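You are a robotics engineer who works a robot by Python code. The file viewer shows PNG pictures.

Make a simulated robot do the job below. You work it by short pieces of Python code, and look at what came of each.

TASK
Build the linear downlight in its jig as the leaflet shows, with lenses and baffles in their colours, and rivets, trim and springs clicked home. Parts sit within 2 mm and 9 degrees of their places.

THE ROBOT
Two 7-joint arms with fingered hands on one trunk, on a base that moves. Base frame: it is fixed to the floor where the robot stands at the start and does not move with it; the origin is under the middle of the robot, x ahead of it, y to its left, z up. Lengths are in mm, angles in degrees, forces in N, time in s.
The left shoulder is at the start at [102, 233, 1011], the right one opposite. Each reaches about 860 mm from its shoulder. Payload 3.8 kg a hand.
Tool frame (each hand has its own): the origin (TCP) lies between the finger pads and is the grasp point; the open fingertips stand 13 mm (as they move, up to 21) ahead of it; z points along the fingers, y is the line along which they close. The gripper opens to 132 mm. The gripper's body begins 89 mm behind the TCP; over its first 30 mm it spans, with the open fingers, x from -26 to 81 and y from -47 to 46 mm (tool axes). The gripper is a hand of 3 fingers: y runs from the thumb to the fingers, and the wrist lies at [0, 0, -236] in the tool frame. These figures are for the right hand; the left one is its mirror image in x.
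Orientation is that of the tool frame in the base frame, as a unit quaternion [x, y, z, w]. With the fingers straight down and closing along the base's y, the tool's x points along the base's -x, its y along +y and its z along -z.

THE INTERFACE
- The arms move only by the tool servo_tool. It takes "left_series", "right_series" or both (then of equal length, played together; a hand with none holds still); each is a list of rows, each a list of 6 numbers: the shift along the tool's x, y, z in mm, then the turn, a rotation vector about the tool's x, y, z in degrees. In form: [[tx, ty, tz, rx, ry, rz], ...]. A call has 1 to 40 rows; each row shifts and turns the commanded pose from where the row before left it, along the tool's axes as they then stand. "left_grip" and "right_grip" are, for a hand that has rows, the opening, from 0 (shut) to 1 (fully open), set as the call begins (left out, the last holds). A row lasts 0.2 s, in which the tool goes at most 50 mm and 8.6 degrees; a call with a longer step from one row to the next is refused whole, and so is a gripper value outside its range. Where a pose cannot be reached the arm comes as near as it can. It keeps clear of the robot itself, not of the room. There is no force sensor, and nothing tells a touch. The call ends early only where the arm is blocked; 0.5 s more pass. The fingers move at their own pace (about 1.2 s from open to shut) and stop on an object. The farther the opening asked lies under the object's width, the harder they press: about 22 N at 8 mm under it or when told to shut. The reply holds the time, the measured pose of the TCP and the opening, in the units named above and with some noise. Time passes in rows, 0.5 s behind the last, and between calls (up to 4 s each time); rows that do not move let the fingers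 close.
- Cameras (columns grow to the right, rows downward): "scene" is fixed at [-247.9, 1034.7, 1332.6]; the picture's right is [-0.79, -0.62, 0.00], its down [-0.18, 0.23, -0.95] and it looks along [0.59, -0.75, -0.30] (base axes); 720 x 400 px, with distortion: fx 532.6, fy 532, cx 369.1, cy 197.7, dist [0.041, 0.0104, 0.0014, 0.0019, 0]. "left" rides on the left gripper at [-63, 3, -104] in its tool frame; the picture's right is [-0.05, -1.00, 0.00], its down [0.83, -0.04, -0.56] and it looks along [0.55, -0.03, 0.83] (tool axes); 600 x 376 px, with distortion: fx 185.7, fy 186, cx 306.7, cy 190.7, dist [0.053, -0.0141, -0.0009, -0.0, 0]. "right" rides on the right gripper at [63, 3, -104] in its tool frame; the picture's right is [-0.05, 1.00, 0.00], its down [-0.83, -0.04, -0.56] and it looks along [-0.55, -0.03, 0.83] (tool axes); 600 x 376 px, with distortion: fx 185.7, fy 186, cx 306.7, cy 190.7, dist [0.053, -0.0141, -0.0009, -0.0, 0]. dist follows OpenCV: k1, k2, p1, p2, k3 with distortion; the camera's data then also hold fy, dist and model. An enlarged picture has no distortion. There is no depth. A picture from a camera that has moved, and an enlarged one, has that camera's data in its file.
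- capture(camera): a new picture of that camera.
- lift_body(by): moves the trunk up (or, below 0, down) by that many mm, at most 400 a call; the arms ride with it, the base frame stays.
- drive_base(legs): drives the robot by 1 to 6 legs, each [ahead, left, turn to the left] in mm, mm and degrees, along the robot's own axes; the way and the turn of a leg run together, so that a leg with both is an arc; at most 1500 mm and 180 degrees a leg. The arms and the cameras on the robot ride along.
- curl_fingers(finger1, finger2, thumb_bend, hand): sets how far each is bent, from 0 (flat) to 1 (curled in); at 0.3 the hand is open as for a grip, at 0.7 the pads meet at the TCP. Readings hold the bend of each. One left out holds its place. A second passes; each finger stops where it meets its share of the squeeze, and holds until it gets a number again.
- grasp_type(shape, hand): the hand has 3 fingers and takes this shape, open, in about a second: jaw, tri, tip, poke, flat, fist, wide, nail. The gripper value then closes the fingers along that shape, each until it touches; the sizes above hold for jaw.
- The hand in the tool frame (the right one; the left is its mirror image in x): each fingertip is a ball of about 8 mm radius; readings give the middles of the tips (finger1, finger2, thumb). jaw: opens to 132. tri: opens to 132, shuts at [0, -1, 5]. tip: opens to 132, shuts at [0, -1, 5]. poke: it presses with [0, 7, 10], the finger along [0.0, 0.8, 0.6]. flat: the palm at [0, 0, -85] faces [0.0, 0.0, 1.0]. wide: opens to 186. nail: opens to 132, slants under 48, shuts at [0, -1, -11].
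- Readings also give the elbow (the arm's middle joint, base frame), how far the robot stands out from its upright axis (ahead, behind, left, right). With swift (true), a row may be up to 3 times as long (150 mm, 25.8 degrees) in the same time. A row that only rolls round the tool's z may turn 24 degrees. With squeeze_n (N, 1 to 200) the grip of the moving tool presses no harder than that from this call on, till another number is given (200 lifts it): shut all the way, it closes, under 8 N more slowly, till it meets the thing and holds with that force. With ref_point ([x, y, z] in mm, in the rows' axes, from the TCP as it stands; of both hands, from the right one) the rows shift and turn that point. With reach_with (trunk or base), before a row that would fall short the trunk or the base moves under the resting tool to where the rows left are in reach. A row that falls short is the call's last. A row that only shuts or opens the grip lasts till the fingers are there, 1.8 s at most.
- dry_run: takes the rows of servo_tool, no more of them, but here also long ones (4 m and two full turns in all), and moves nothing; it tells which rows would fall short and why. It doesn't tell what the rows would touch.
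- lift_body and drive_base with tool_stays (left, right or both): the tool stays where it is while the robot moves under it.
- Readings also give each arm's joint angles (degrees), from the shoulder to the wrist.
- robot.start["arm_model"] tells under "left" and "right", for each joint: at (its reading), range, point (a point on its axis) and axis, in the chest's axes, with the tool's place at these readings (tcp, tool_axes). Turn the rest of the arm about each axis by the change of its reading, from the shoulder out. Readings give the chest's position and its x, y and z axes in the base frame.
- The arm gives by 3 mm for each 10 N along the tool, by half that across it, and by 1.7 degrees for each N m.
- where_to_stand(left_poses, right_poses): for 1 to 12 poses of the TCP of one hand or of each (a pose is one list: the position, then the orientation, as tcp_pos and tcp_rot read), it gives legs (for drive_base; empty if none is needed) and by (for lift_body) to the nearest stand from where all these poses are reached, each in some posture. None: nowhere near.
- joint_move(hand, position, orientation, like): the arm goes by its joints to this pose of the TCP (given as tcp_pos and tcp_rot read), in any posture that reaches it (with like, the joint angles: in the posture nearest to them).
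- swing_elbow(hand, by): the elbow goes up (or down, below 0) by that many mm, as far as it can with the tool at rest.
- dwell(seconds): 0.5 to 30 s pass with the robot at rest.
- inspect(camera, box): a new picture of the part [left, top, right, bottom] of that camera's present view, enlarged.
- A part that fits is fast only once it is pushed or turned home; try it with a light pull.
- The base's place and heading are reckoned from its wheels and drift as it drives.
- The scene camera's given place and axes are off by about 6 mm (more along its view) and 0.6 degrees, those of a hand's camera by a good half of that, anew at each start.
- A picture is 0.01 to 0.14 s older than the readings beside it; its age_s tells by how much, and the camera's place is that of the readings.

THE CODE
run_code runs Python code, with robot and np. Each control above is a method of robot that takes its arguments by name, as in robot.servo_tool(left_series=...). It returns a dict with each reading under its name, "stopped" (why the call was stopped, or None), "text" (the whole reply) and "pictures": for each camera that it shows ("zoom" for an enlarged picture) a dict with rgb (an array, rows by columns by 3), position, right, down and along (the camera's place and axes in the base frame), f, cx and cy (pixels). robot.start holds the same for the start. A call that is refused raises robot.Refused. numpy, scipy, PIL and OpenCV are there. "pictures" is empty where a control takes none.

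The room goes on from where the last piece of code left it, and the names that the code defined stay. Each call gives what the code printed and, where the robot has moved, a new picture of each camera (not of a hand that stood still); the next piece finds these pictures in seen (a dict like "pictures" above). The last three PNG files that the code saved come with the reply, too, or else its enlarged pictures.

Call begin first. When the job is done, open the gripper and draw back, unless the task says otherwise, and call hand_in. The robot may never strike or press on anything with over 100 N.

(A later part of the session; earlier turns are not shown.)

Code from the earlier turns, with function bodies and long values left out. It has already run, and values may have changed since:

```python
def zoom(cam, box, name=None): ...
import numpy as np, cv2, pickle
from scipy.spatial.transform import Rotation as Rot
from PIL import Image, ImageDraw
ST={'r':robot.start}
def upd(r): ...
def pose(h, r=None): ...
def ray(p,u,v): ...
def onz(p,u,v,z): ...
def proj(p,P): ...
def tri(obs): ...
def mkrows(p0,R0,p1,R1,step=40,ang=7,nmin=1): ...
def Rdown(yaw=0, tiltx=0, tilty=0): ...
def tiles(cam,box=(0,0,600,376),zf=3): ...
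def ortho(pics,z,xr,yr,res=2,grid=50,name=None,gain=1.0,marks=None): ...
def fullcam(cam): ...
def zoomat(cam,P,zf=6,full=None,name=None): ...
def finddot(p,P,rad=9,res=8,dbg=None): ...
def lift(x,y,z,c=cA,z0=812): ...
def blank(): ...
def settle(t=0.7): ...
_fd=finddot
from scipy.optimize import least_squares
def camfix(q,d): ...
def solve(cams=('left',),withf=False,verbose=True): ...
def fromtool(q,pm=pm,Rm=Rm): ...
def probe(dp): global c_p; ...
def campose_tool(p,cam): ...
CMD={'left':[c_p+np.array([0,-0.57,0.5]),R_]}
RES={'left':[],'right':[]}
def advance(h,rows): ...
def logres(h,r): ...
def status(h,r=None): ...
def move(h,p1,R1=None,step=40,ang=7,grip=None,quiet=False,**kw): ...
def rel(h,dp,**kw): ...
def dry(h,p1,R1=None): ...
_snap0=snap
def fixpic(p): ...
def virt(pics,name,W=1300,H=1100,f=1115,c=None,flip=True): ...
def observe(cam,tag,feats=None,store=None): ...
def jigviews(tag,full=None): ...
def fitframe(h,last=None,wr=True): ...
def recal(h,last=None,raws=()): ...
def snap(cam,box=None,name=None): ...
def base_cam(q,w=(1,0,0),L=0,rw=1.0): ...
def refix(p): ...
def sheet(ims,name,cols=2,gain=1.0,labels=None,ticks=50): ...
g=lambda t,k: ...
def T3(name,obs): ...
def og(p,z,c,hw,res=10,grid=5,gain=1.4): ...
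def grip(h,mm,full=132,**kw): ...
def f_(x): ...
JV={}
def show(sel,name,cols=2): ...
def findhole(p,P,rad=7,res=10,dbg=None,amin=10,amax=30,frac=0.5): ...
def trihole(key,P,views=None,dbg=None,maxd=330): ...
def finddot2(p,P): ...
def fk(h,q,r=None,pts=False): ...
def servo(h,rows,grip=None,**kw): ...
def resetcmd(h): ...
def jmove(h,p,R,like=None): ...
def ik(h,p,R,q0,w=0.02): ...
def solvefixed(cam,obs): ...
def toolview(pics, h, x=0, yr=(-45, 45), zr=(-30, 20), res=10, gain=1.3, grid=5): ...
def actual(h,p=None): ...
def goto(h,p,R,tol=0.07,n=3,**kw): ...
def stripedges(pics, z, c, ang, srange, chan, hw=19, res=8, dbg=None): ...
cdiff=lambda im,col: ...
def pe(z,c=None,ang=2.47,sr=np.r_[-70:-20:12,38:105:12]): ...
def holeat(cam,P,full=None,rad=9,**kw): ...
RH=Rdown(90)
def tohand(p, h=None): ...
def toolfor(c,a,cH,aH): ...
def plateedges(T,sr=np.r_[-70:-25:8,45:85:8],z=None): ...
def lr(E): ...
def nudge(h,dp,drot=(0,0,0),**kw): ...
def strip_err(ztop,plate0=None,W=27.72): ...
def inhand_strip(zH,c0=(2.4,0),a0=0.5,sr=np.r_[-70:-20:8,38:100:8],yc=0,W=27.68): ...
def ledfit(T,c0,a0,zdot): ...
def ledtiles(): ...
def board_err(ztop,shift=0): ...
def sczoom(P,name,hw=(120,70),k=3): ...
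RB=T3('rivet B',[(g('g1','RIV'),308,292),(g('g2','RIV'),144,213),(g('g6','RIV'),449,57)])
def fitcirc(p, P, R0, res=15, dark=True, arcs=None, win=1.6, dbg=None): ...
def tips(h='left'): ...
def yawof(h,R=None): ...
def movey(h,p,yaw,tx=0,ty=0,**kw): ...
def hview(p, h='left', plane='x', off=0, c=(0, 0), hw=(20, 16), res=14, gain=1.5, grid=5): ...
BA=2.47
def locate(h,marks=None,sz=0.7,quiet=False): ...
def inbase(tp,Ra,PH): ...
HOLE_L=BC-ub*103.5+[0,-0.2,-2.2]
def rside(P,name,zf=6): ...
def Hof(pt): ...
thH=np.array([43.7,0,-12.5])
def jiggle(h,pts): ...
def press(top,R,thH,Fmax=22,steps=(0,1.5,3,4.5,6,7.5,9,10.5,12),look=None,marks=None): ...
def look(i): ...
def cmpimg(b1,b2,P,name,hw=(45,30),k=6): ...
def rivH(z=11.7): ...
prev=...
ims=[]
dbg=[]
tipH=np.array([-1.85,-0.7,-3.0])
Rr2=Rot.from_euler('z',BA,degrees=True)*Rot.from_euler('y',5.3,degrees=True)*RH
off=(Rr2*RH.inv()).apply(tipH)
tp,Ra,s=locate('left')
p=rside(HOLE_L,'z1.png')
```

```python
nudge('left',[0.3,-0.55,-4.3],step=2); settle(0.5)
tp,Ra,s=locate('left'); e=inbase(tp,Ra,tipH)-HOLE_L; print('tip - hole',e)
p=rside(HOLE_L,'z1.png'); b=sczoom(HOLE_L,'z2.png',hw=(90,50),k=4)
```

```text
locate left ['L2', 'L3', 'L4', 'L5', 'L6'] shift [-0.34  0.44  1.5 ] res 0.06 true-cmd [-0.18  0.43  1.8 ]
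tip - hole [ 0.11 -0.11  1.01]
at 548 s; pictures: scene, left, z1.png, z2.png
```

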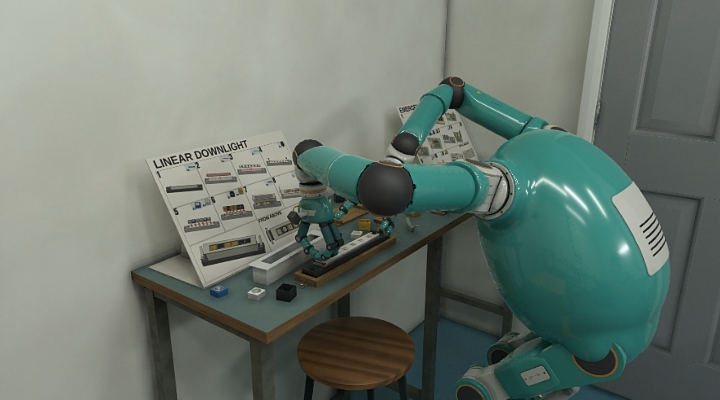

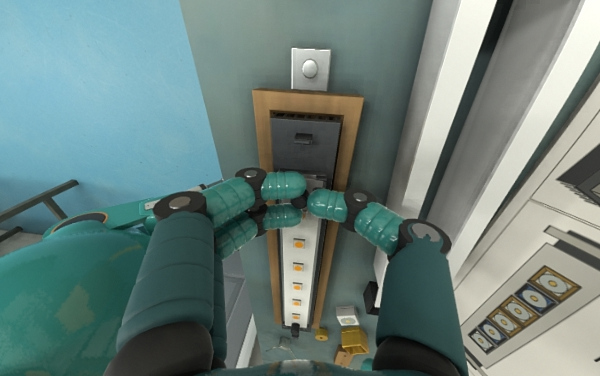

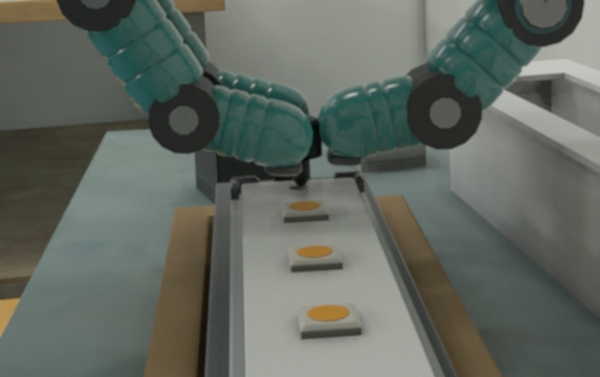

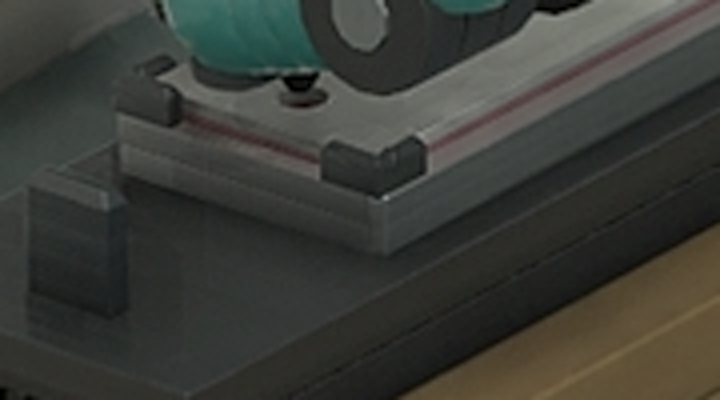

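```python
nudge('left',[-0.6,0.3,-1.2],step=2); nudge('left',[0,0,-5.0],step=1); settle(0.5); tips()
tp,Ra,s=locate('left'); e=inbase(tp,Ra,tipH)-HOLE_L; print('tip - hole',e)
a=zoomat('left',HOLE_L+[0,0,10],5,name='z3.png')
grip('left',15); settle(0.5)
rel('left',[0,0,25],step=5,quiet=True); settle(0.5)
p=rside(HOLE_L,'z1.png'); bL0=sczoom(HOLE_L,'z2.png',hw=(90,50),k=4)
```

```text
t 549.9 gap 3.0 [[-12.2, 6.6, -12.0], [12.5, 7.7, -11.0], [0.4, -11.8, -13.1]] [0.75, 0.75, 0.89] tcp [508.9, 242.4, 833.3]
locate left ['L2', 'L3', 'L4'] shift [ 0.03 -0.22  1.36] res 0.04 true-cmd [ 0.15 -0.47  2.04]
tip - hole [-0.16 -0.71 -4.96]
gap 15.7 [[-11.8, 16.5, -11.7], [11.6, 16.1, -10.5], [0.8, -16.9, -13.3]] [0.71, 0.71, 0.55]
at 554 s; pictures: scene, left, z3.png, z1.png, z2.png
```

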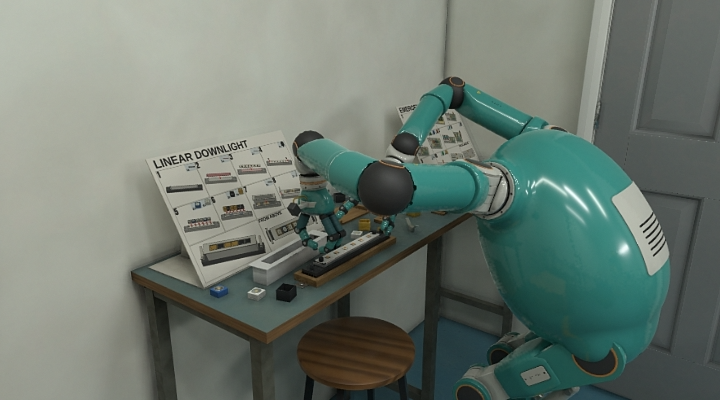

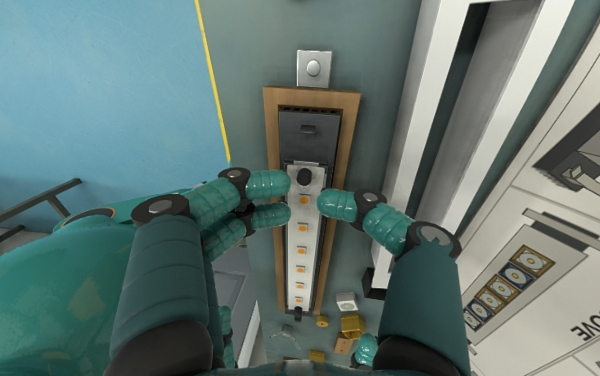

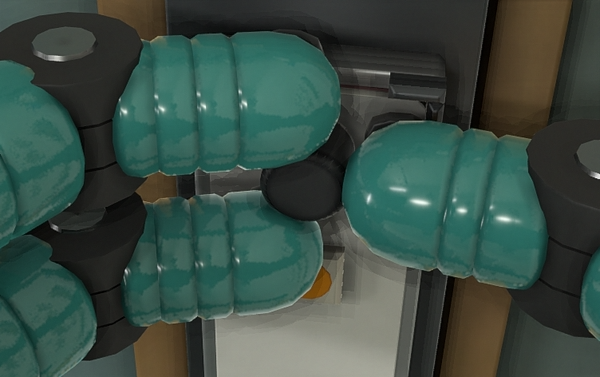

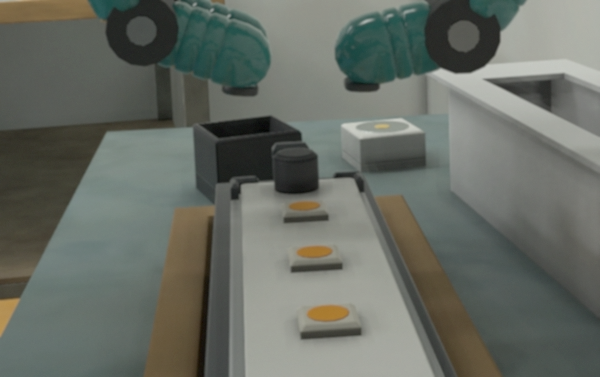

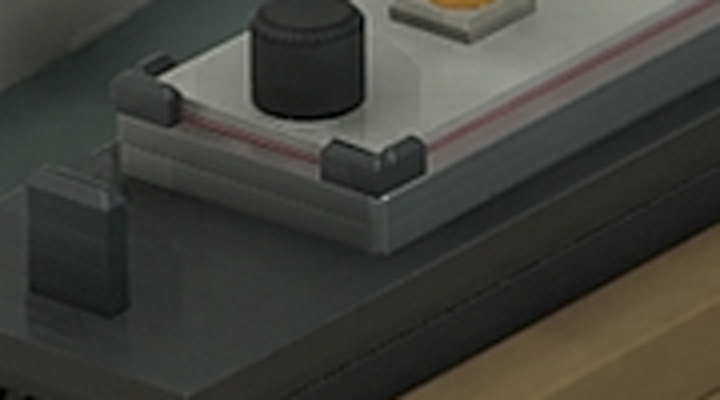

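```python
rel('left',[0,0,30],quiet=True)
move('right',[520,-20,890],Rdown(90,0,-48),quiet=True)
r=upd(robot.grasp_type(shape='jaw',hand='left')); grip('left',70,squeeze_n=200); settle(0.5)
def press(top,R,thH,Fmax=22,steps=(0,3,6,8,10),look=None,marks=None,h='left'):
    p0=top-(R*RH.inv()).apply(thH)
    r=move(h,p0+[0,0,20],R,step=20,quiet=True)
    if not r['stopped']: r=move(h,p0+[0,0,3],R,step=8,quiet=True)
    if r['stopped']: return
    settle(0.5); tp,Ra,s=locate(h,marks); bias=tp-CMD[h][0]; print('q',ST['r'][h+'_joint angles'])
    if look: look(-1)
    for i,d in enumerate(steps):
        r=move(h,p0-bias+[0,0,-d],step=1,quiet=True); settle(0.5)
        p2,Ra=campose_tool(_snap0(h),h); e=(p2+pose(h)[0])/2-CMD[h][0]-bias; F=e[2]/0.3
        print(d,'give',np.round(e,1),'F~',round(F,1),ST['r'][h+'_fingertips'],'rot',np.degrees((Ra*R.inv()).as_rotvec()))
        RES[h]=RES[h][:-1]
        if r['stopped'] or F>Fmax: break
    if look: look(i)
    settle(0.5)
    move(h,p0-bias+[0,0,15],step=5,quiet=True); settle(0.5)
def look(i): sczoom(HOLE_L,'z1.png' if i<0 else 'z2.png',hw=(90,50),k=4)
dry('left',HOLE_L+[-44,0,15],Rdown(92.5))
press(HOLE_L+[0,0,8],Rdown(92.5),thH,look=look)
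rel('left',[20,0,40],quiet=True)
bL1=zoomat('scene',HOLE_L,6); cmpimg(bL0,bL1,HOLE_L+[4,3,8],'o1.png')
```

```text
gap 65.7 [[-11.7, 40.1, 5.2], [12.3, 40.5, 4.8], [-0.1, -42.9, 4.2]] [0.51, 0.5, 0.5]
every row is in reach
left fingertips at the last pose, as now bent (base frame): [[419.0, 253.0, 847.0], [420.0, 229.0, 847.0], [507.0, 244.0, 848.0]]
locate left ['L2', 'L3', 'L4', 'L5'] shift [-0.43 -0.41  1.57] res 0.03 true-cmd [-0.41 -0.55  2.03]
q [134.0, 135.0, -91.5, 132.5, -74.5, 94.8, 28.4]
0 give [0.9 1.  1.1] F~ 3.8 [[-12.0, 43.5, 5.3], [11.2, 42.9, 4.6], [-0.1, -43.7, 4.1]] rot [ 0.08 -0.19 -0.34]
3 give [0.6 0.2 2.2] F~ 7.2 [[-12.0, 43.5, 5.3], [11.2, 42.9, 4.6], [-0.1, -43.7, 4.1]] rot [ 0.14 -0.56 -0.37]
6 give [0.9 1.1 4.4] F~ 14.6 [[-12.0, 43.5, 5.3], [11.2, 42.9, 4.6], [-0.1, -43.7, 4.1]] rot [ 0.01 -0.99 -0.29]
8 give [0.5 1.1 6.7] F~ 22.2 [[-12.0, 43.5, 5.3], [11.2, 42.9, 4.6], [-0.1, -43.7, 4.1]] rot [ 0.05 -1.4  -0.25]
at 570 s; pictures: scene, right, left, z1.png, z2.png, o1.png
```

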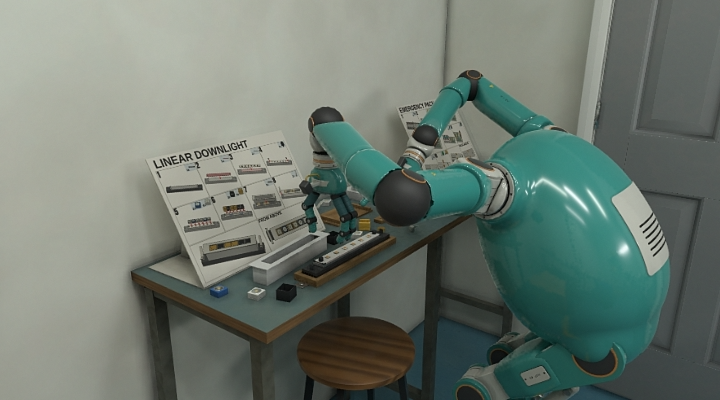

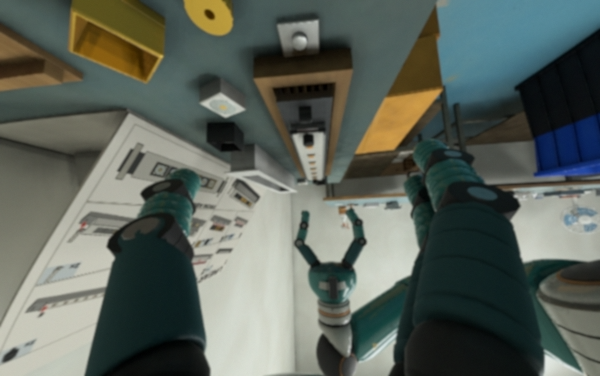

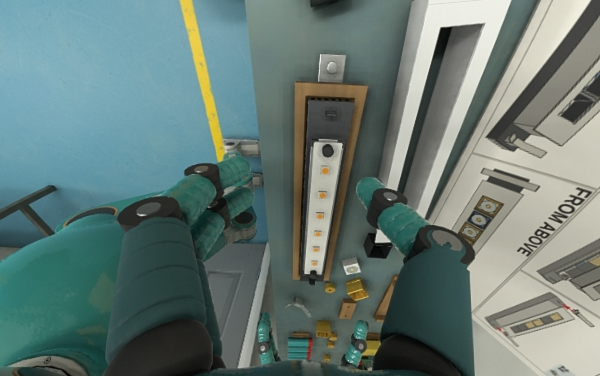

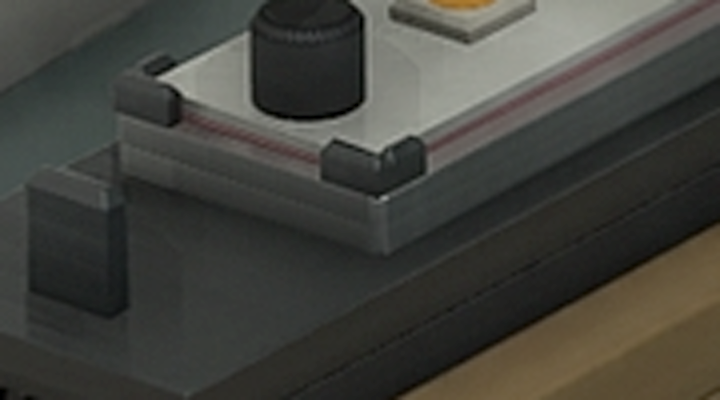

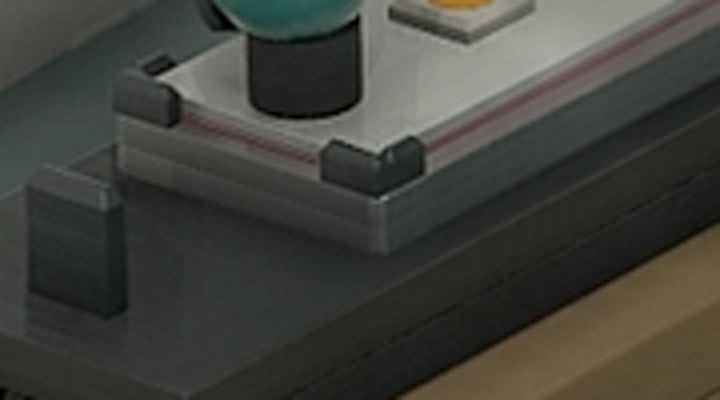

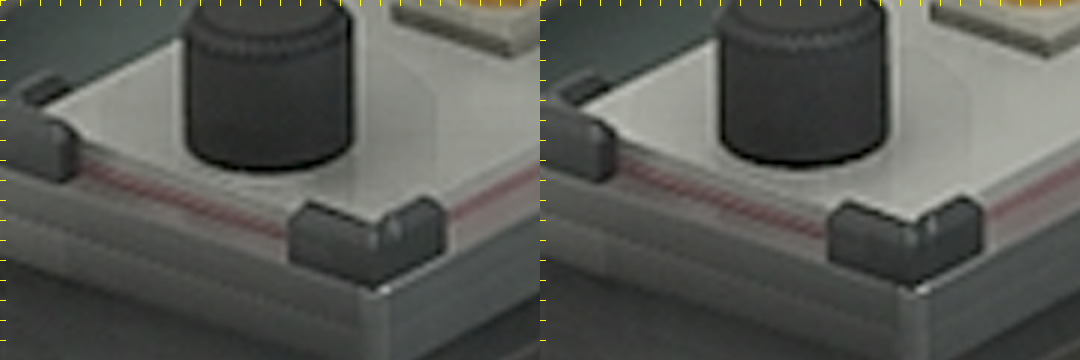

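```python
r=upd(robot.grasp_type(shape='nail',hand='left')); grip('left',16)
Rt=Rdown(180+BA); offH=np.array([-2.0,0,0]); p0=HOLE_L+[0,0,-4.7]-(Rt*RH.inv()).apply(offH)
movey('left',p0+[0,0,30],180+BA); settle(0.5)
tp,Ra,s=locate('left'); bias=tp-CMD['left'][0]
move('left',p0-bias+[0,0,4],step=6,quiet=True); settle(0.5)
tp,Ra,s=locate('left'); bias=tp-CMD['left'][0]
move('left',p0-bias+[0,0,-0.8],step=1.5); settle(0.5)
tp,Ra,s=locate('left'); print(tp-p0)
grip('left',0,squeeze_n=1.2); settle(1.0); tips()
s0=sczoom(HOLE_L,'z1.png',hw=(90,50),k=4); a=zoomat('left',HOLE_L+[0,0,8],5,name='z3.png')
nudge('left',[0,0,4],step=1); settle(0.5); tips()
s1=sczoom(HOLE_L,'z2.png',hw=(90,50),k=4)
```

```text
gap 16.7 [[-11.9, 16.0, -10.9], [12.0, 15.9, -11.1], [0.3, -16.9, -11.6]] [0.71, 0.71, 0.55]
left cmd [506.65 244.3  860.06] rpy [   0.      0.   -177.53] err [0.45 0.3  2.14] [ 0.23  0.   -0.18] gap 15.8 q [128.1, 127.0, -87.9, 125.0, -74.0, 92.1, 118.1]
locate left ['L3', 'L4', 'L5', 'L6'] shift [0.11 0.27 1.17] res 0.13 true-cmd [0.32 0.28 1.81]
locate left ['L3', 'L4', 'L5'] shift [-0.38 -0.16  1.26] res 0.03 true-cmd [-0.23 -0.12  1.73]
left cmd [506.89 244.42 827.53] rpy [   0.      0.   -177.53] err [-0.49 -0.32  3.97] [ 0.46  0.01 -0.52] gap 16.0 q [124.8, 127.0, -91.0, 126.7, -76.8, 86.1, 118.2]
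locate left ['L3'] shift [ 1.32 -2.67  0.4 ] res 0.0 true-cmd [ 1.26 -2.88  1.45]
[ 1.5  -2.76 -1.08]
gap 2.1 [[-12.3, 5.9, -11.5], [11.9, 7.1, -10.7], [0.5, -11.8, -11.8]] [0.75, 0.75, 0.88]
  t 583.4 gap 2.0 [[-12.3, 5.9, -11.5], [11.9, 7.1, -10.7], [0.5, -11.8, -11.8]] [0.75, 0.75, 0.88] tcp [507.7, 243.9, 831.0]
  t 585.0 gap 0.4 [[-12.5, 7.1, -9.9], [11.9, 7.1, -10.7], [0.2, -11.2, -12.1]] [0.75, 0.75, 0.88] tcp [507.5, 244.3, 834.6]
at 585 s; pictures: scene, left, z1.png, z3.png, z2.png
```

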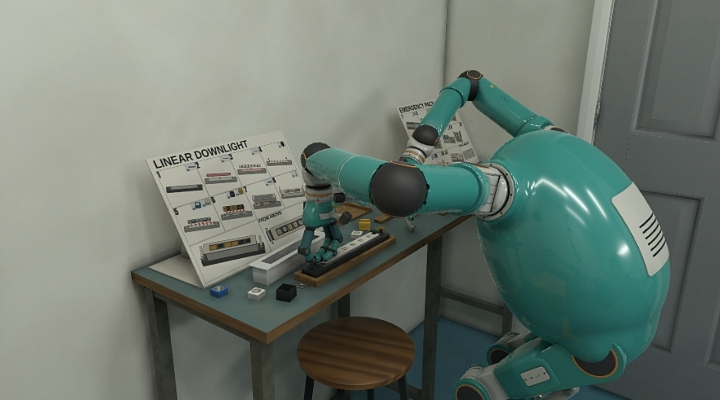

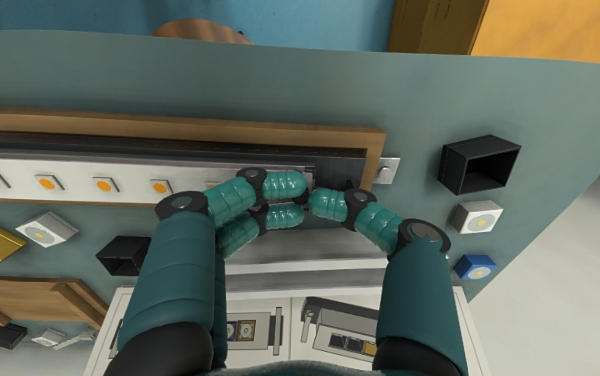

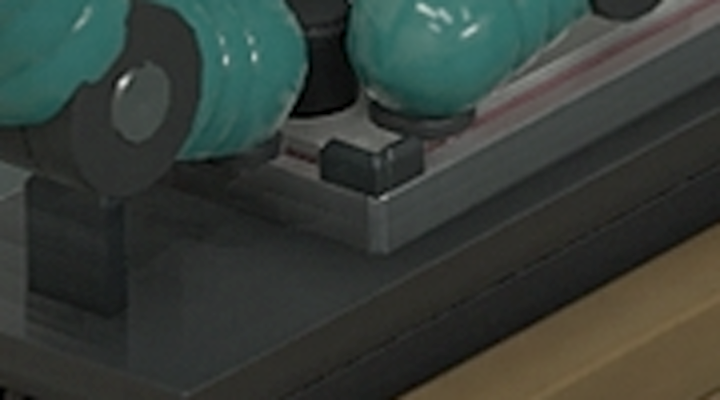

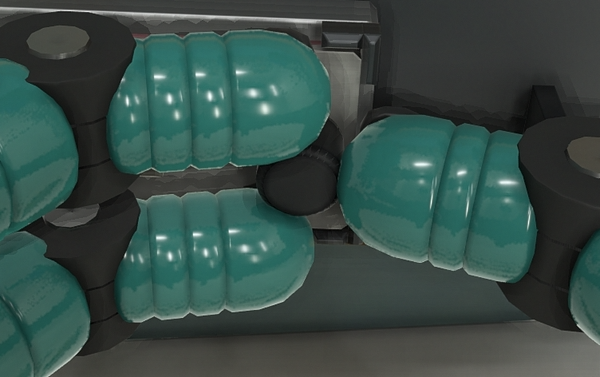

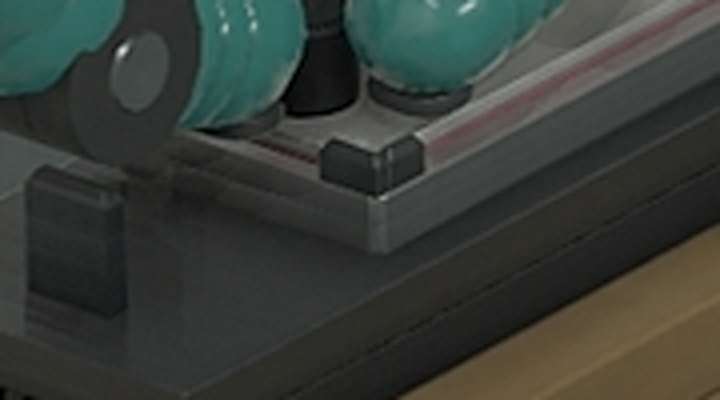

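```python
grip('left',16); settle(0.5)
rel('left',[0,0,50],step=10,quiet=True)
move('right',[540,-330,930],Rdown(90,0,-30),quiet=True)
r=upd(robot.grasp_type(shape='jaw',hand='left')); grip('left',60,squeeze_n=200)
RES['left']=RES['left'][-3:]
JV_g=JV; JV={}
JP={'W2':[588,17,810],'K2':[610,78,815],'G1':[607,-42,815],'HR':[514,60,836]}
for i,(p,y) in enumerate([([580,60,880],160),([590,10,870],90),([600,-40,880],60),([590,20,870],0),([590,60,880],-70)]):
    r=movey('left',p,y,quiet=True); settle(0.5)
    if r['stopped']: break
    locate('left'); jigviews('h%d'%i)
show([('h0','W2'),('h1','W2'),('h3','W2'),('h4','W2')],'o1.png')
show([('h0','K2'),('h1','K2'),('h2','G1'),('h3','G1'),('h1','G1'),('h4','K2')],'o2.png')
```

```text
gap 14.4 [[-12.2, 15.2, -10.2], [12.3, 16.0, -11.2], [0.5, -17.3, -11.6]] [0.71, 0.71, 0.55]
gap 59.3 [[-11.2, 37.6, 5.3], [12.6, 36.2, 5.0], [-0.2, -39.1, 4.4]] [0.52, 0.52, 0.52]
locate left ['L3', 'L4', 'L5', 'L6'] shift [-1.24 -1.25  0.7 ] res 0.04 true-cmd [-1.67 -1.4   1.  ]
locate left ['L5', 'L6'] shift [-1.45 -0.45  0.9 ] res 0.02 true-cmd [-1.81 -0.81  1.32]
locate left ['L5', 'L6'] shift [-1.43 -0.57  0.84] res 0.02 true-cmd [-1.55 -0.6   1.3 ]
locate left ['L1', 'L6'] shift [-1.48 -0.59  0.99] res 0.01 true-cmd [-1.77 -0.74  1.52]
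locate left ['L1', 'L2', 'L3', 'L4'] shift [-0.82 -0.03  0.7 ] res 0.07 true-cmd [-0.82 -0.19  1.27]
at 605 s; pictures: scene, right, left, o1.png, o2.png
```

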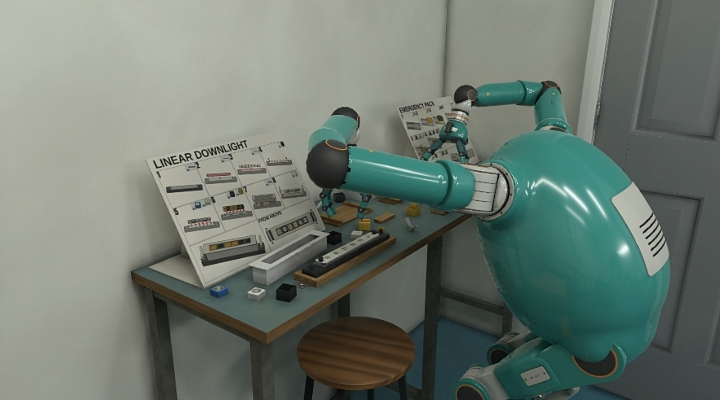

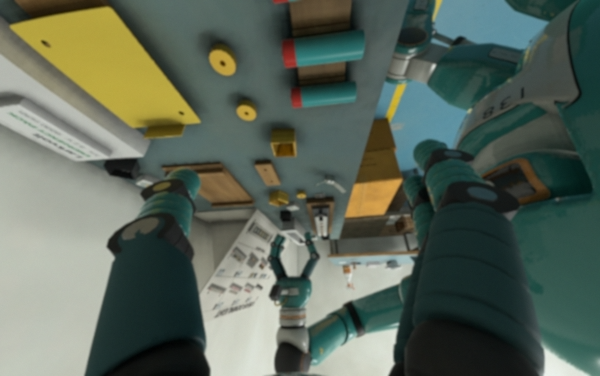

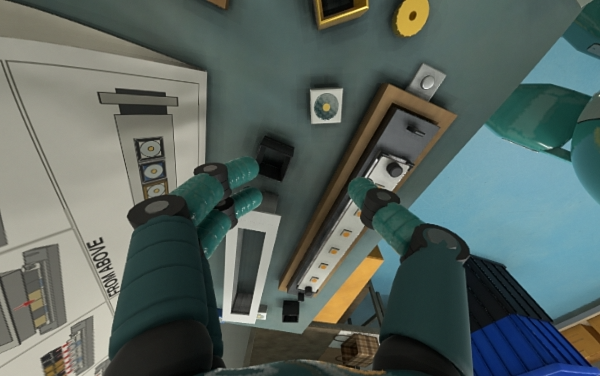

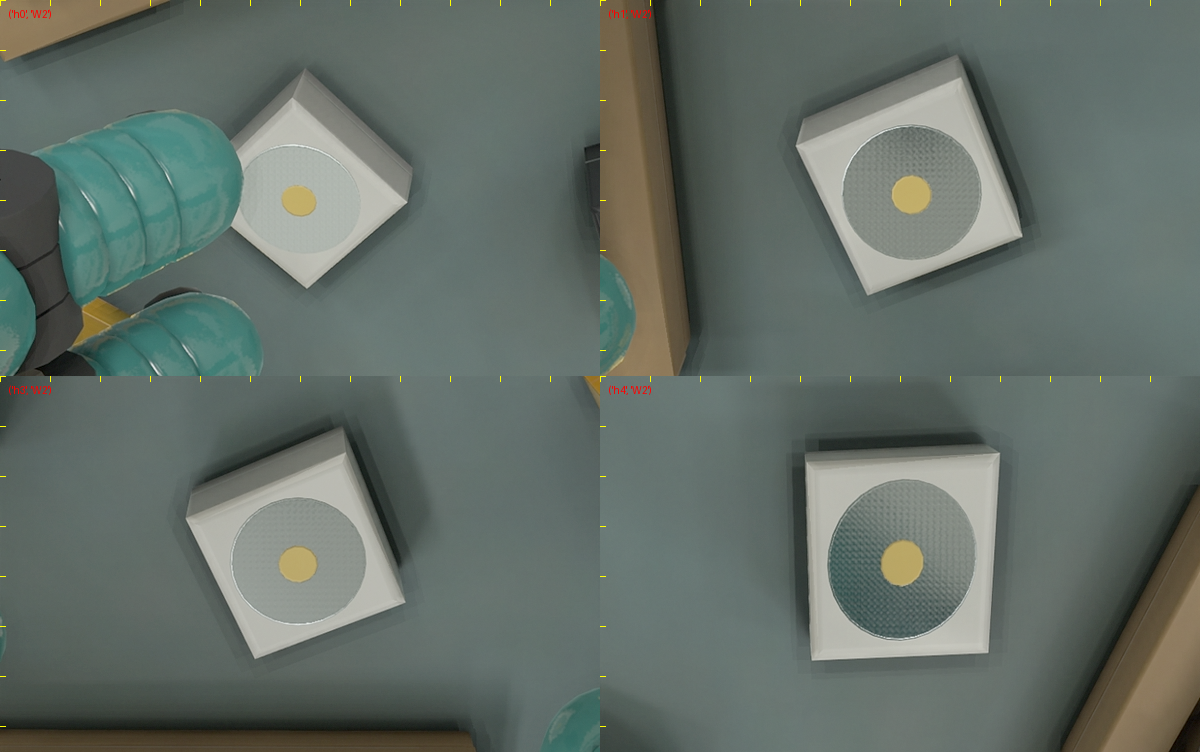

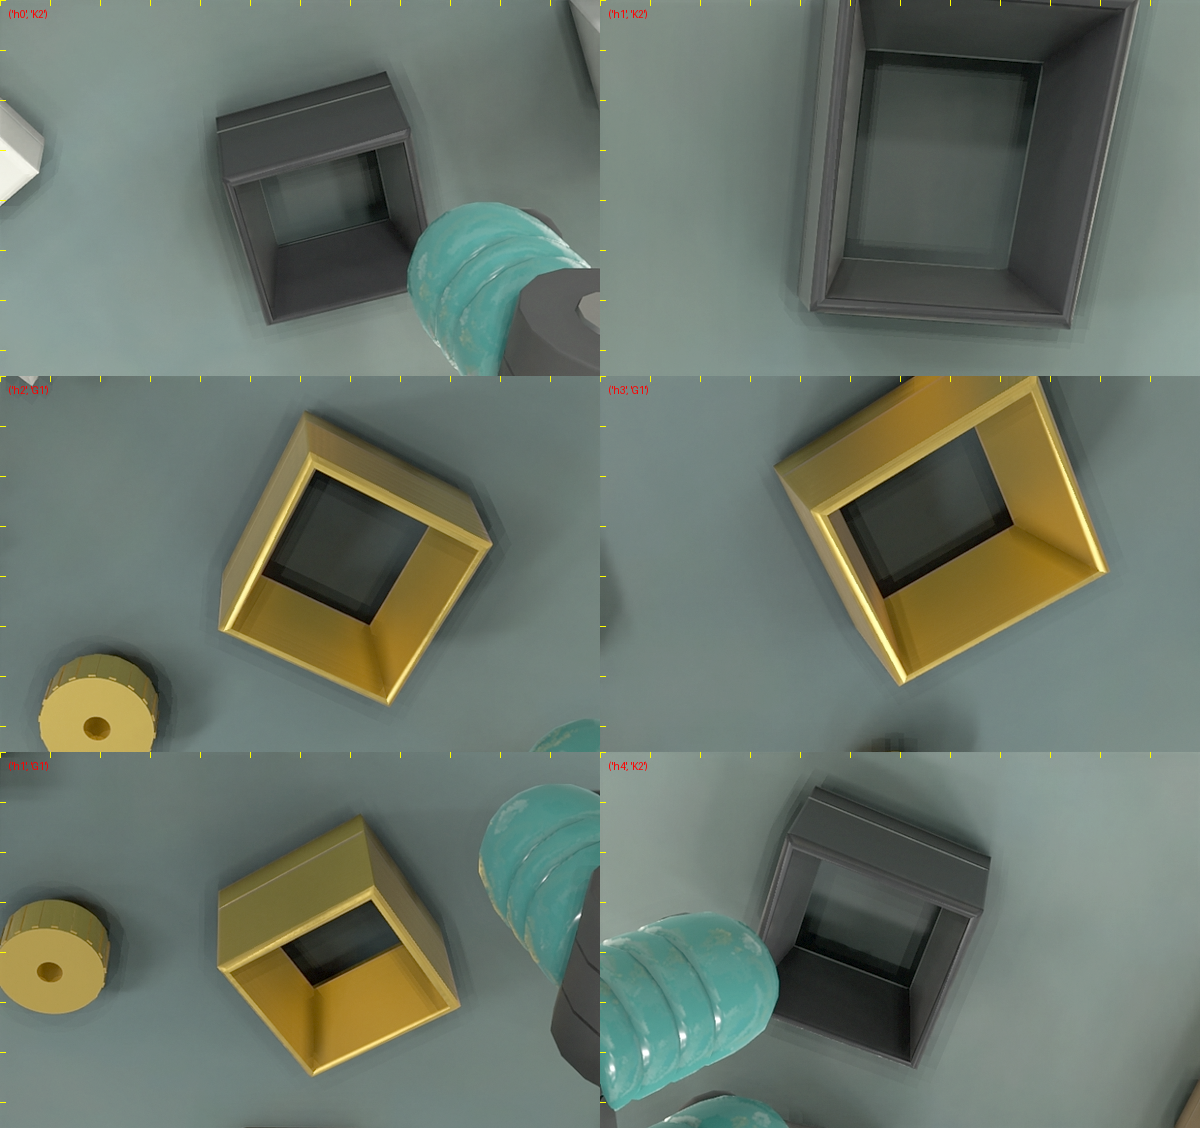

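```python
CMD['left'][0]=CMD['left'][0]+np.array([-1.2,-0.6,1.4]); RES['left']=[]
def corners(sets,z0):
    ref=[onz(sets[0][0],u,v,z0) for u,v in sets[0][1]]; out=[]
    for P in ref:
        obs=[]
        for p,pts in sets:
            d=[np.linalg.norm(onz(p,u,v,z0)-P) for u,v in pts]; i=int(np.argmin(d))
            if d[i]<6: obs.append((p,*pts[i]))
        if len(obs)>1:
            X,e=tri(obs); out.append(X); print(X,np.round(e,2))
    out=np.array(out); print('sides',np.linalg.norm(out-np.roll(out,1,0),axis=1),'centre',out.mean(0)); return out
corners([(g('h1','W2'),[(196,146),(362,77),(422,237),(268,295)]),(g('h3','W2'),[(186,142),(347,76),(405,226),(256,282)]),(g('h4','W2'),[(206,84),(400,76),(389,277),(212,284)]),(g('h0','W2'),[(294,98),(408,203),(307,289)])],813)
print(T3('dot',[(g('h1','W2'),311,194),(g('h3','W2'),297.5,188),(g('h4','W2'),302,187),(g('h0','W2'),298.5,200.5)]))
corners([(g('h1','W2'),[(203,118),(358,54)]),(g('h3','W2'),[(191,114),(343,51)]),(g('h0','W2'),[(305,67),(412,167)])],800)
corners([(g('h2','G1'),[(312,79),(493,168),(388,330),(219,255)]),(g('h3','G1'),[(213,137),(436,0),(508,196),(301,311)]),(g('h1','G1'),[(217,216),(374,134),(461,255),(313,324)])],822)
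corners([(g('h2','G1'),[(305,35),(471,121),(222,200)]),(g('h3','G1'),[(173,90)]),(g('h1','G1'),[(218,139),(361,64)])],800)
corners([(g('h2','G1'),[(262,199),(371,249)]),(g('h3','G1'),[(284,222),(414,148)]),(g('h1','G1'),[(316,236)])],806)
```

```text
[571.73  23.23 811.93] [0.46 0.16 0.96 0.92]
[595.21  34.45 812.  ] [0.48 0.14 0.89 0.8 ]
[606.42  10.87 811.93] [0.37 0.11 0.78 0.76]
[582.88  -0.42 812.12] [0.55 0.36 0.73]
sides [26.15 26.03 26.11 26.11] centre [589.06  17.03 811.99]
dot [588.95  17.14 812.96] [0.41 0.05 0.78 0.58]
[588.95  17.14 812.96]
[571.93  23.28 798.24] [0.36 0.36]
[595.1   34.6  799.11] [0.48 0.21 0.42]
sides [25.79 25.79] centre [583.52  28.94 798.68]
[616.38 -24.74 822.98] [0.41 0.41 0.36]
[634.69 -48.49 824.1 ] [0.4  0.36 0.25]
[610.33 -66.38 824.13] [0.37 0.17 0.3 ]
[591.74 -42.92 823.09] [0.24 0.19 0.11]
sides [30.63 30.01 30.22 29.95] centre [613.29 -45.63 823.58]
[616.48 -24.26 800.91] [0.22 0.22 0.01]
[591.52 -43.35 799.4 ] [0.24 0.24]
sides [31.46 31.46] centre [604.   -33.8  800.16]
[598.89 -43.76 806.33] [0.22 0.22]
[611.42 -60.08 806.59] [0.37 0.28 0.26]
sides [20.58 20.58] centre [605.15 -51.92 806.46]
at 605 s; pictures: none, as the robot has not moved
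```

```python
def boxR(x): return Rot.from_euler('z',x[3],degrees=True)*Rot.from_rotvec(np.radians([x[4],x[5],0]))
def sil_edges(dims,x,cam,extra_top=False):
    a,b,h=dims; R=boxR(x); c=R.inv().apply(cam-x[:3])
    vis={'+x':c[0]>a/2,'-x':c[0]<-a/2,'+y':c[1]>b/2,'-y':c[1]<-b/2,'t':c[2]>h,'b':c[2]<0}
    E=[]
    for sx,fx in ((1,'+x'),(-1,'-x')):
        for z,fz in ((h,'t'),(0,'b')):
            if vis[fx]!=vis[fz]: E.append(([sx*a/2,-b/2,z],[sx*a/2,b/2,z]))
        for sy,fy in ((1,'+y'),(-1,'-y')):
            if vis[fx]!=vis[fy]: E.append(([sx*a/2,sy*b/2,0],[sx*a/2,sy*b/2,h]))
    for sy,fy in ((1,'+y'),(-1,'-y')):
        for z,fz in ((h,'t'),(0,'b')):
            if vis[fy]!=vis[fz]: E.append(([-a/2,sy*b/2,z],[a/2,sy*b/2,z]))
    return [(np.array(p,float),np.array(q,float)) for p,q in E]
def tealmask(rgb):
    f=rgb.astype(np.float32); m=((f[...,1]-f[...,0])/(f[...,1]+8)>0.33)
    m=cv2.morphologyEx(m.astype(np.uint8),cv2.MORPH_OPEN,np.ones((5,5),np.uint8))
    return cv2.dilate(m,np.ones((9,9),np.uint8))
def fitmodel(pics,edgefn,x0,free=(0,1,3),wins=(3,1.5,0.8,0.5),prior=None,pts=(),dbg=None,nsamp=22,quiet=False):
    # x = x,y,z (bottom centre), yaw, tilt about own x, tilt about own y; pts = [(pic, uv, model point)]
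    if isinstance(pics,dict): pics=[pics]
    x=np.array(list(x0)+[0]*(6-len(x0)),float); x0=x.copy(); free=list(free)
    prior=np.array(prior if prior is not None else [5,5,2,10,3,3],float)
    G=[(cv2.GaussianBlur(np.sqrt(p['rgb'].astype(np.float32)+2)*16,(0,0),0.9),tealmask(p['rgb'])) for p in pics]
    for win in wins:
        data=[]
        for p,(im,mask) in zip(pics,G):
            R=boxR(x); h,w=mask.shape; sc=p['f']/((x[:3]-p['position'])@p['along'])
            for A,B in edgefn(x,p['position']):
                n=max(4,int(np.linalg.norm(B-A)/1.2)); n=min(n,nsamp*3)
                M=A+np.linspace(0.1,0.9,n)[:,None]*(B-A); uv=proj(p,x[:3]+R.apply(M)); t=uv[-1]-uv[0]
                if np.linalg.norm(t)<12: continue
                t/=np.linalg.norm(t); nr=np.array([-t[1],t[0]]); ds=np.arange(-win*sc-1,win*sc+1.01,0.5)
                S=uv[:,None]+ds[None,:,None]*nr
                ok=(S[...,0].min(1)>1)&(S[...,0].max(1)<w-2)&(S[...,1].min(1)>1)&(S[...,1].max(1)<h-2)
                if not ok.any(): continue
                Sx=S[...,0].astype(np.float32);Sy=S[...,1].astype(np.float32)
                v=cv2.remap(im,Sx,Sy,cv2.INTER_LINEAR); mk=cv2.remap(mask,Sx,Sy,cv2.INTER_NEAREST)[:,np.abs(ds)<max(2,0.5*sc)].max(1)>0
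                gr=np.linalg.norm(np.gradient(v,axis=1),axis=2); gr[:,:1]=0;gr[:,-1:]=0
                for j in np.where(ok&~mk)[0]:
                    i=int(np.argmax(gr[j]))
                    if gr[j,i]<2.0 or i<2 or i>len(ds)-3: continue
                    dd=0.5*(gr[j,i-1]-gr[j,i+1])/(gr[j,i-1]-2*gr[j,i]+gr[j,i+1]-1e-9)
                    data.append((p,M[j],uv[j]+(ds[i]+dd*0.5)*nr,nr,sc))
        groups=[[d for d in data if d[0] is p] for p in pics]
        groups=[(gp[0][0],np.array([d[1] for d in gp]),np.array([d[2] for d in gp]),np.array([d[3] for d in gp]),gp[0][4]) for gp in groups if gp]
        def res(v):
            y=x.copy(); y[free]=v; R=boxR(y)
            out=[((proj(p,y[:3]+R.apply(M))-U)*N).sum(1)/sc for p,M,U,N,sc in groups]
            for p,uv,Mp in pts:
                P=y[:3]+R.apply(Mp); out.append(np.tile((proj(p,P)[0]-uv)/p['f']*((P-p['position'])@p['along']),15))
            return np.concatenate(out+[(y-x0)[free]/prior[free]*0.15])
        s=least_squares(res,x[free],loss='cauchy',f_scale=max(0.1,win/6)); x[free]=s.x
    rr=s.fun[:len(data)]; inl=int((np.abs(rr)<0.25).sum())
    if not quiet: print('fit',x,'inliers',inl,'/',len(data),'rms %.2f'%np.sqrt(np.mean(rr[np.abs(rr)<0.25]**2)))
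    if dbg is not None:
        for p in pics:
            im=Image.fromarray((255*(p['rgb'][:376,:600]/255.)**(1/1.5)).astype(np.uint8)); d=ImageDraw.Draw(im); R=boxR(x)
            for A,B in edgefn(x,p['position']):
                uv=proj(p,x[:3]+R.apply(np.array([A,B]))); d.line([tuple(uv[0]),tuple(uv[1])],fill=(255,0,0))
            dbg.append(np.array(im))
    return x
LENS=(26.1,26.1,13.2); BAF=(30.2,30.2,23.5); LDOT=np.array([0,0,14.2])
lensE=lambda x,c: sil_edges(LENS,x,c); bafE=lambda x,c: sil_edges(BAF,x,c)
dbg=[]
for t in ('h1','h3','h4'): fitmodel(g(t,'W2'),lensE,[589,17,798.8,24],free=(0,1,2,3),dbg=dbg)
for t in ('h1','h2','h3'): fitmodel(g(t,'G1'),bafE,[613,-45.6,799.5,36],free=(0,1,2,3),dbg=dbg)
for t in ('h0','h4'): fitmodel(g(t,'K2'),bafE,[614,79,799.5,0],free=(0,1,2,3),dbg=dbg)
sheet([cv2.resize(i,None,fx=0.66,fy=0.66,interpolation=cv2.INTER_AREA) for i in dbg],'o1.png',cols=3,ticks=0)
```

```text
fit [589.36  16.77 798.41  25.68   0.     0.  ] inliers 106 / 106 rms 0.02
fit [588.6   17.19 797.81  25.42   0.     0.  ] inliers 98 / 100 rms 0.04
fit [588.34  16.68 798.38  25.43   0.     0.  ] inliers 103 / 105 rms 0.03
fit [613.02 -48.43 796.17  36.71   0.     0.  ] inliers 113 / 116 rms 0.09
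fit [612.99 -46.41 796.54  36.69   0.     0.  ] inliers 99 / 127 rms 0.04
fit [609.79 -50.63 789.9   38.85   0.     0.  ] inliers 59 / 89 rms 0.12
fit [614.47  81.34 800.86  -0.58   0.     0.  ] inliers 100 / 119 rms 0.09
fit [615.76  80.83 796.75  -0.34   0.     0.  ] inliers 95 / 104 rms 0.07
at 605 s; pictures: o1.png
```

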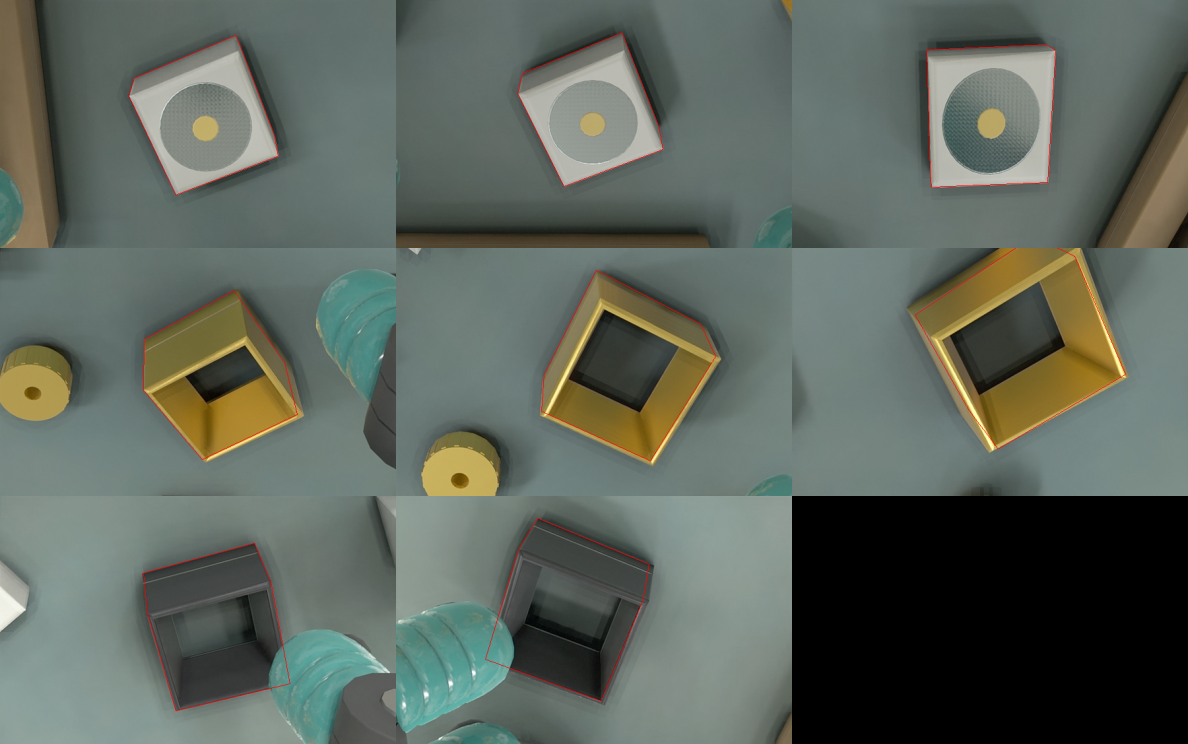

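```python
ZT=800.4
def lensfit(p,x0,free=(0,1,3),dbg=None,**kw):
    x0=np.array(list(x0)+[0]*(6-len(x0)),float)
    f=_fd(p,x0[:3]+LDOT,rad=9,res=8); pts=[]
    if f is not None and 18<f[2]<36:
        x0[:2]=f[1][:2]; pts=[(p,f[0],LDOT)]
    else: print('no dot')
    return fitmodel(p,lensE,x0,free=free,pts=pts,dbg=dbg,wins=(2.5,1.2,0.7,0.5),**kw)
def Roff(R): return R*RH.inv()
def hover_fit(h,x0,yaw,fitf,dz=38,tx=0,ty=0,zf=5,dbg=None):
    r=movey(h,[x0[0],x0[1],ZT+15+dz],yaw,tx,ty,step=25,quiet=True)
    if r['stopped']: raise RuntimeError('stopped')
    settle(0.5); p=zoomat(h,[x0[0],x0[1],ZT+10],zf)
    return fitf(p,x0,dbg=dbg)
dbg=[]
grip('left',38)
movey('left',[589,17,890],115.5,quiet=True)
x=hover_fit('left',[589,17,ZT,25.5],115.5,lensfit,dbg=dbg)
R=Rdown(90+x[3]); pg=np.array([x[0],x[1],ZT+15.4])-Roff(R).apply([0.5,0,0])
move('left',pg,R,step=8); settle(0.5)
p=tohand(zoomat('left',[x[0],x[1],ZT+10],5)); xh=lensfit(p,[0.5,0,-15.4,0],free=(0,1,2,3),dbg=dbg)
sheet(dbg,'o1.png',ticks=0)
```

```text
gap 37.8 [[-12.0, 26.8, 4.8], [11.9, 27.7, 4.9], [0.1, -26.1, 4.5]] [0.59, 0.58, 0.59]
fit [588.12  16.72 800.4   25.11   0.     0.  ] inliers 104 / 106 rms 0.14
left cmd [587.67  16.51 815.8 ] rpy [  0.     0.   115.11] err [ 0.53 -1.01  1.4 ] [ 0.22  0.13 -0.2 ] gap 37.3 q [125.4, 84.5, -84.2, 125.7, -77.8, 83.4, 93.2]
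fit [ -0.48   0.36 -18.17   0.65   0.     0.  ] inliers 106 / 106 rms 0.03
at 616 s; pictures: scene, left, o1.png
```

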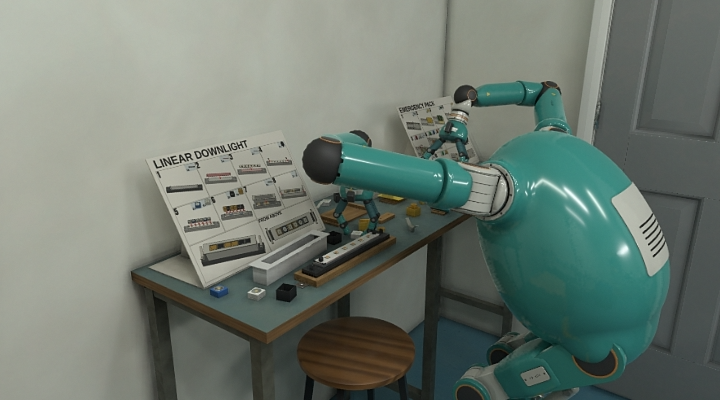

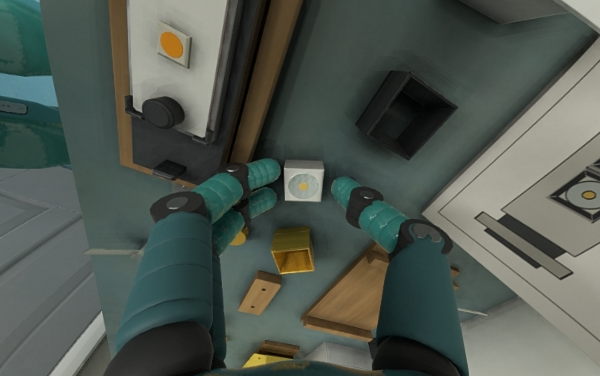

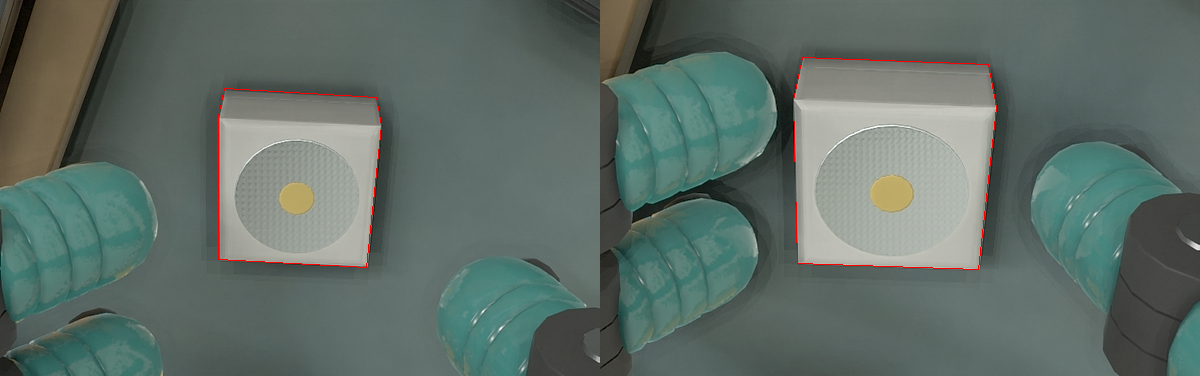

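```python
LENS=(26.0,26.0,13.2); ZT=800.0
def inhand(fitf,x0,h='left',free=(0,1,2,3),dbg=None,zf=5,zc=8,**kw):
    p=tohand(zoomat(h,CMD[h][0]+Roff(CMD[h][1]).apply([x0[0],x0[1],x0[2]+zc]),zf)); return fitf(p,x0,free=free,dbg=dbg,**kw)
xh=inhand(lensfit,xh)
nudge('left',Roff(CMD['left'][1]).apply(xh[:3]-[0.5,0,-15.7]),[0,0,xh[3]]); settle(0.5)
xh=inhand(lensfit,[0.5,0,-15.7,0]); print(ST['r']['left_tcp_pos']-CMD['left'][0])
grip('left',0,squeeze_n=4); settle(0.7); tips()
rel('left',[0,0,10],step=4,quiet=True); rel('left',[0,0,65],step=15,quiet=True); settle(0.5); tips()
dbg=[]; xh=inhand(lensfit,xh[:4],free=(0,1,2,3,4,5),dbg=dbg); sheet(dbg,'o1.png',cols=1,ticks=0)
```

```text
fit [ -0.49   0.6  -17.77   0.64   0.     0.  ] inliers 106 / 106 rms 0.04
fit [ -0.99   0.3  -17.69   0.06   0.     0.  ] inliers 106 / 106 rms 0.04
[2.48 0.16 3.67]
gap 23.9 [[-12.0, 17.9, 4.9], [11.7, 18.2, 5.4], [-0.1, -20.6, 3.8]] [0.64, 0.63, 0.62]
  t 619.0 gap 23.0 [[-12.0, 17.9, 4.9], [11.7, 18.2, 5.4], [-0.1, -20.6, 3.8]] [0.64, 0.63, 0.63] tcp [586.5, 16.7, 815.3]
  t 621.8 gap 22.3 [[-12.1, 19.3, 5.1], [11.5, 19.3, 6.1], [-0.1, -20.6, 3.8]] [0.63, 0.63, 0.63] tcp [586.0, 18.0, 888.6]
fit [  0.6   -0.03 -15.8   -2.13  -0.78  -1.09] inliers 72 / 74 rms 0.03
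at 622 s; pictures: scene, left, o1.png
```

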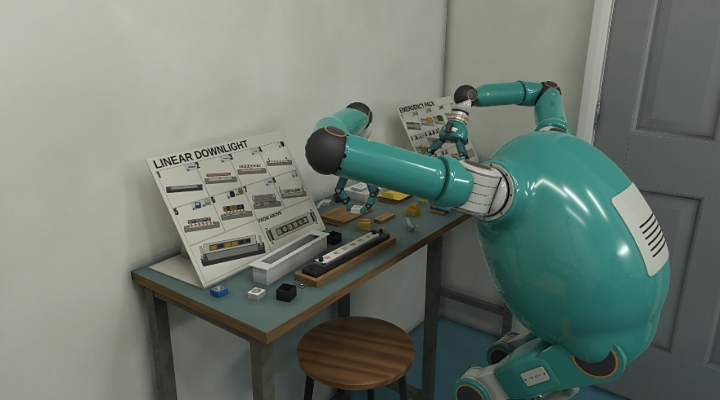

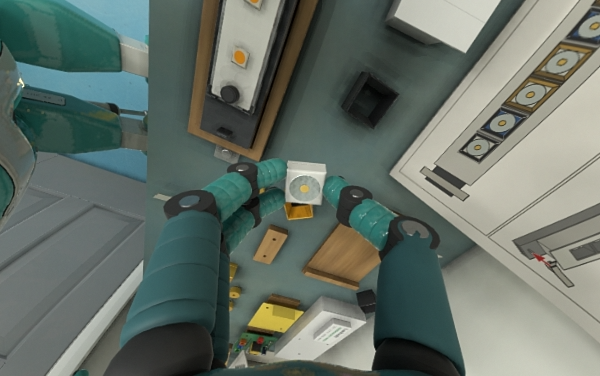

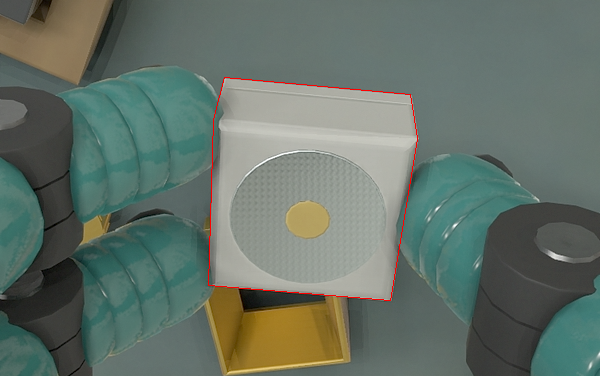

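```python
move('left',[560,-20,985],Rdown(92.5),quiet=True)
move('right',[560,-75,892],Rdown(90,0,-56),quiet=True); settle(0.5)
p=rside(CMD['left'][0]+[0,0,-14],'z1.png')
xh2=inhand(lensfit,xh,free=(0,1,2,3,4,5))
```

```text
fit [  0.61  -0.04 -15.8   -2.18  -0.79  -1.05] inliers 71 / 74 rms 0.04
at 625 s; pictures: scene, right, left, z1.png
```

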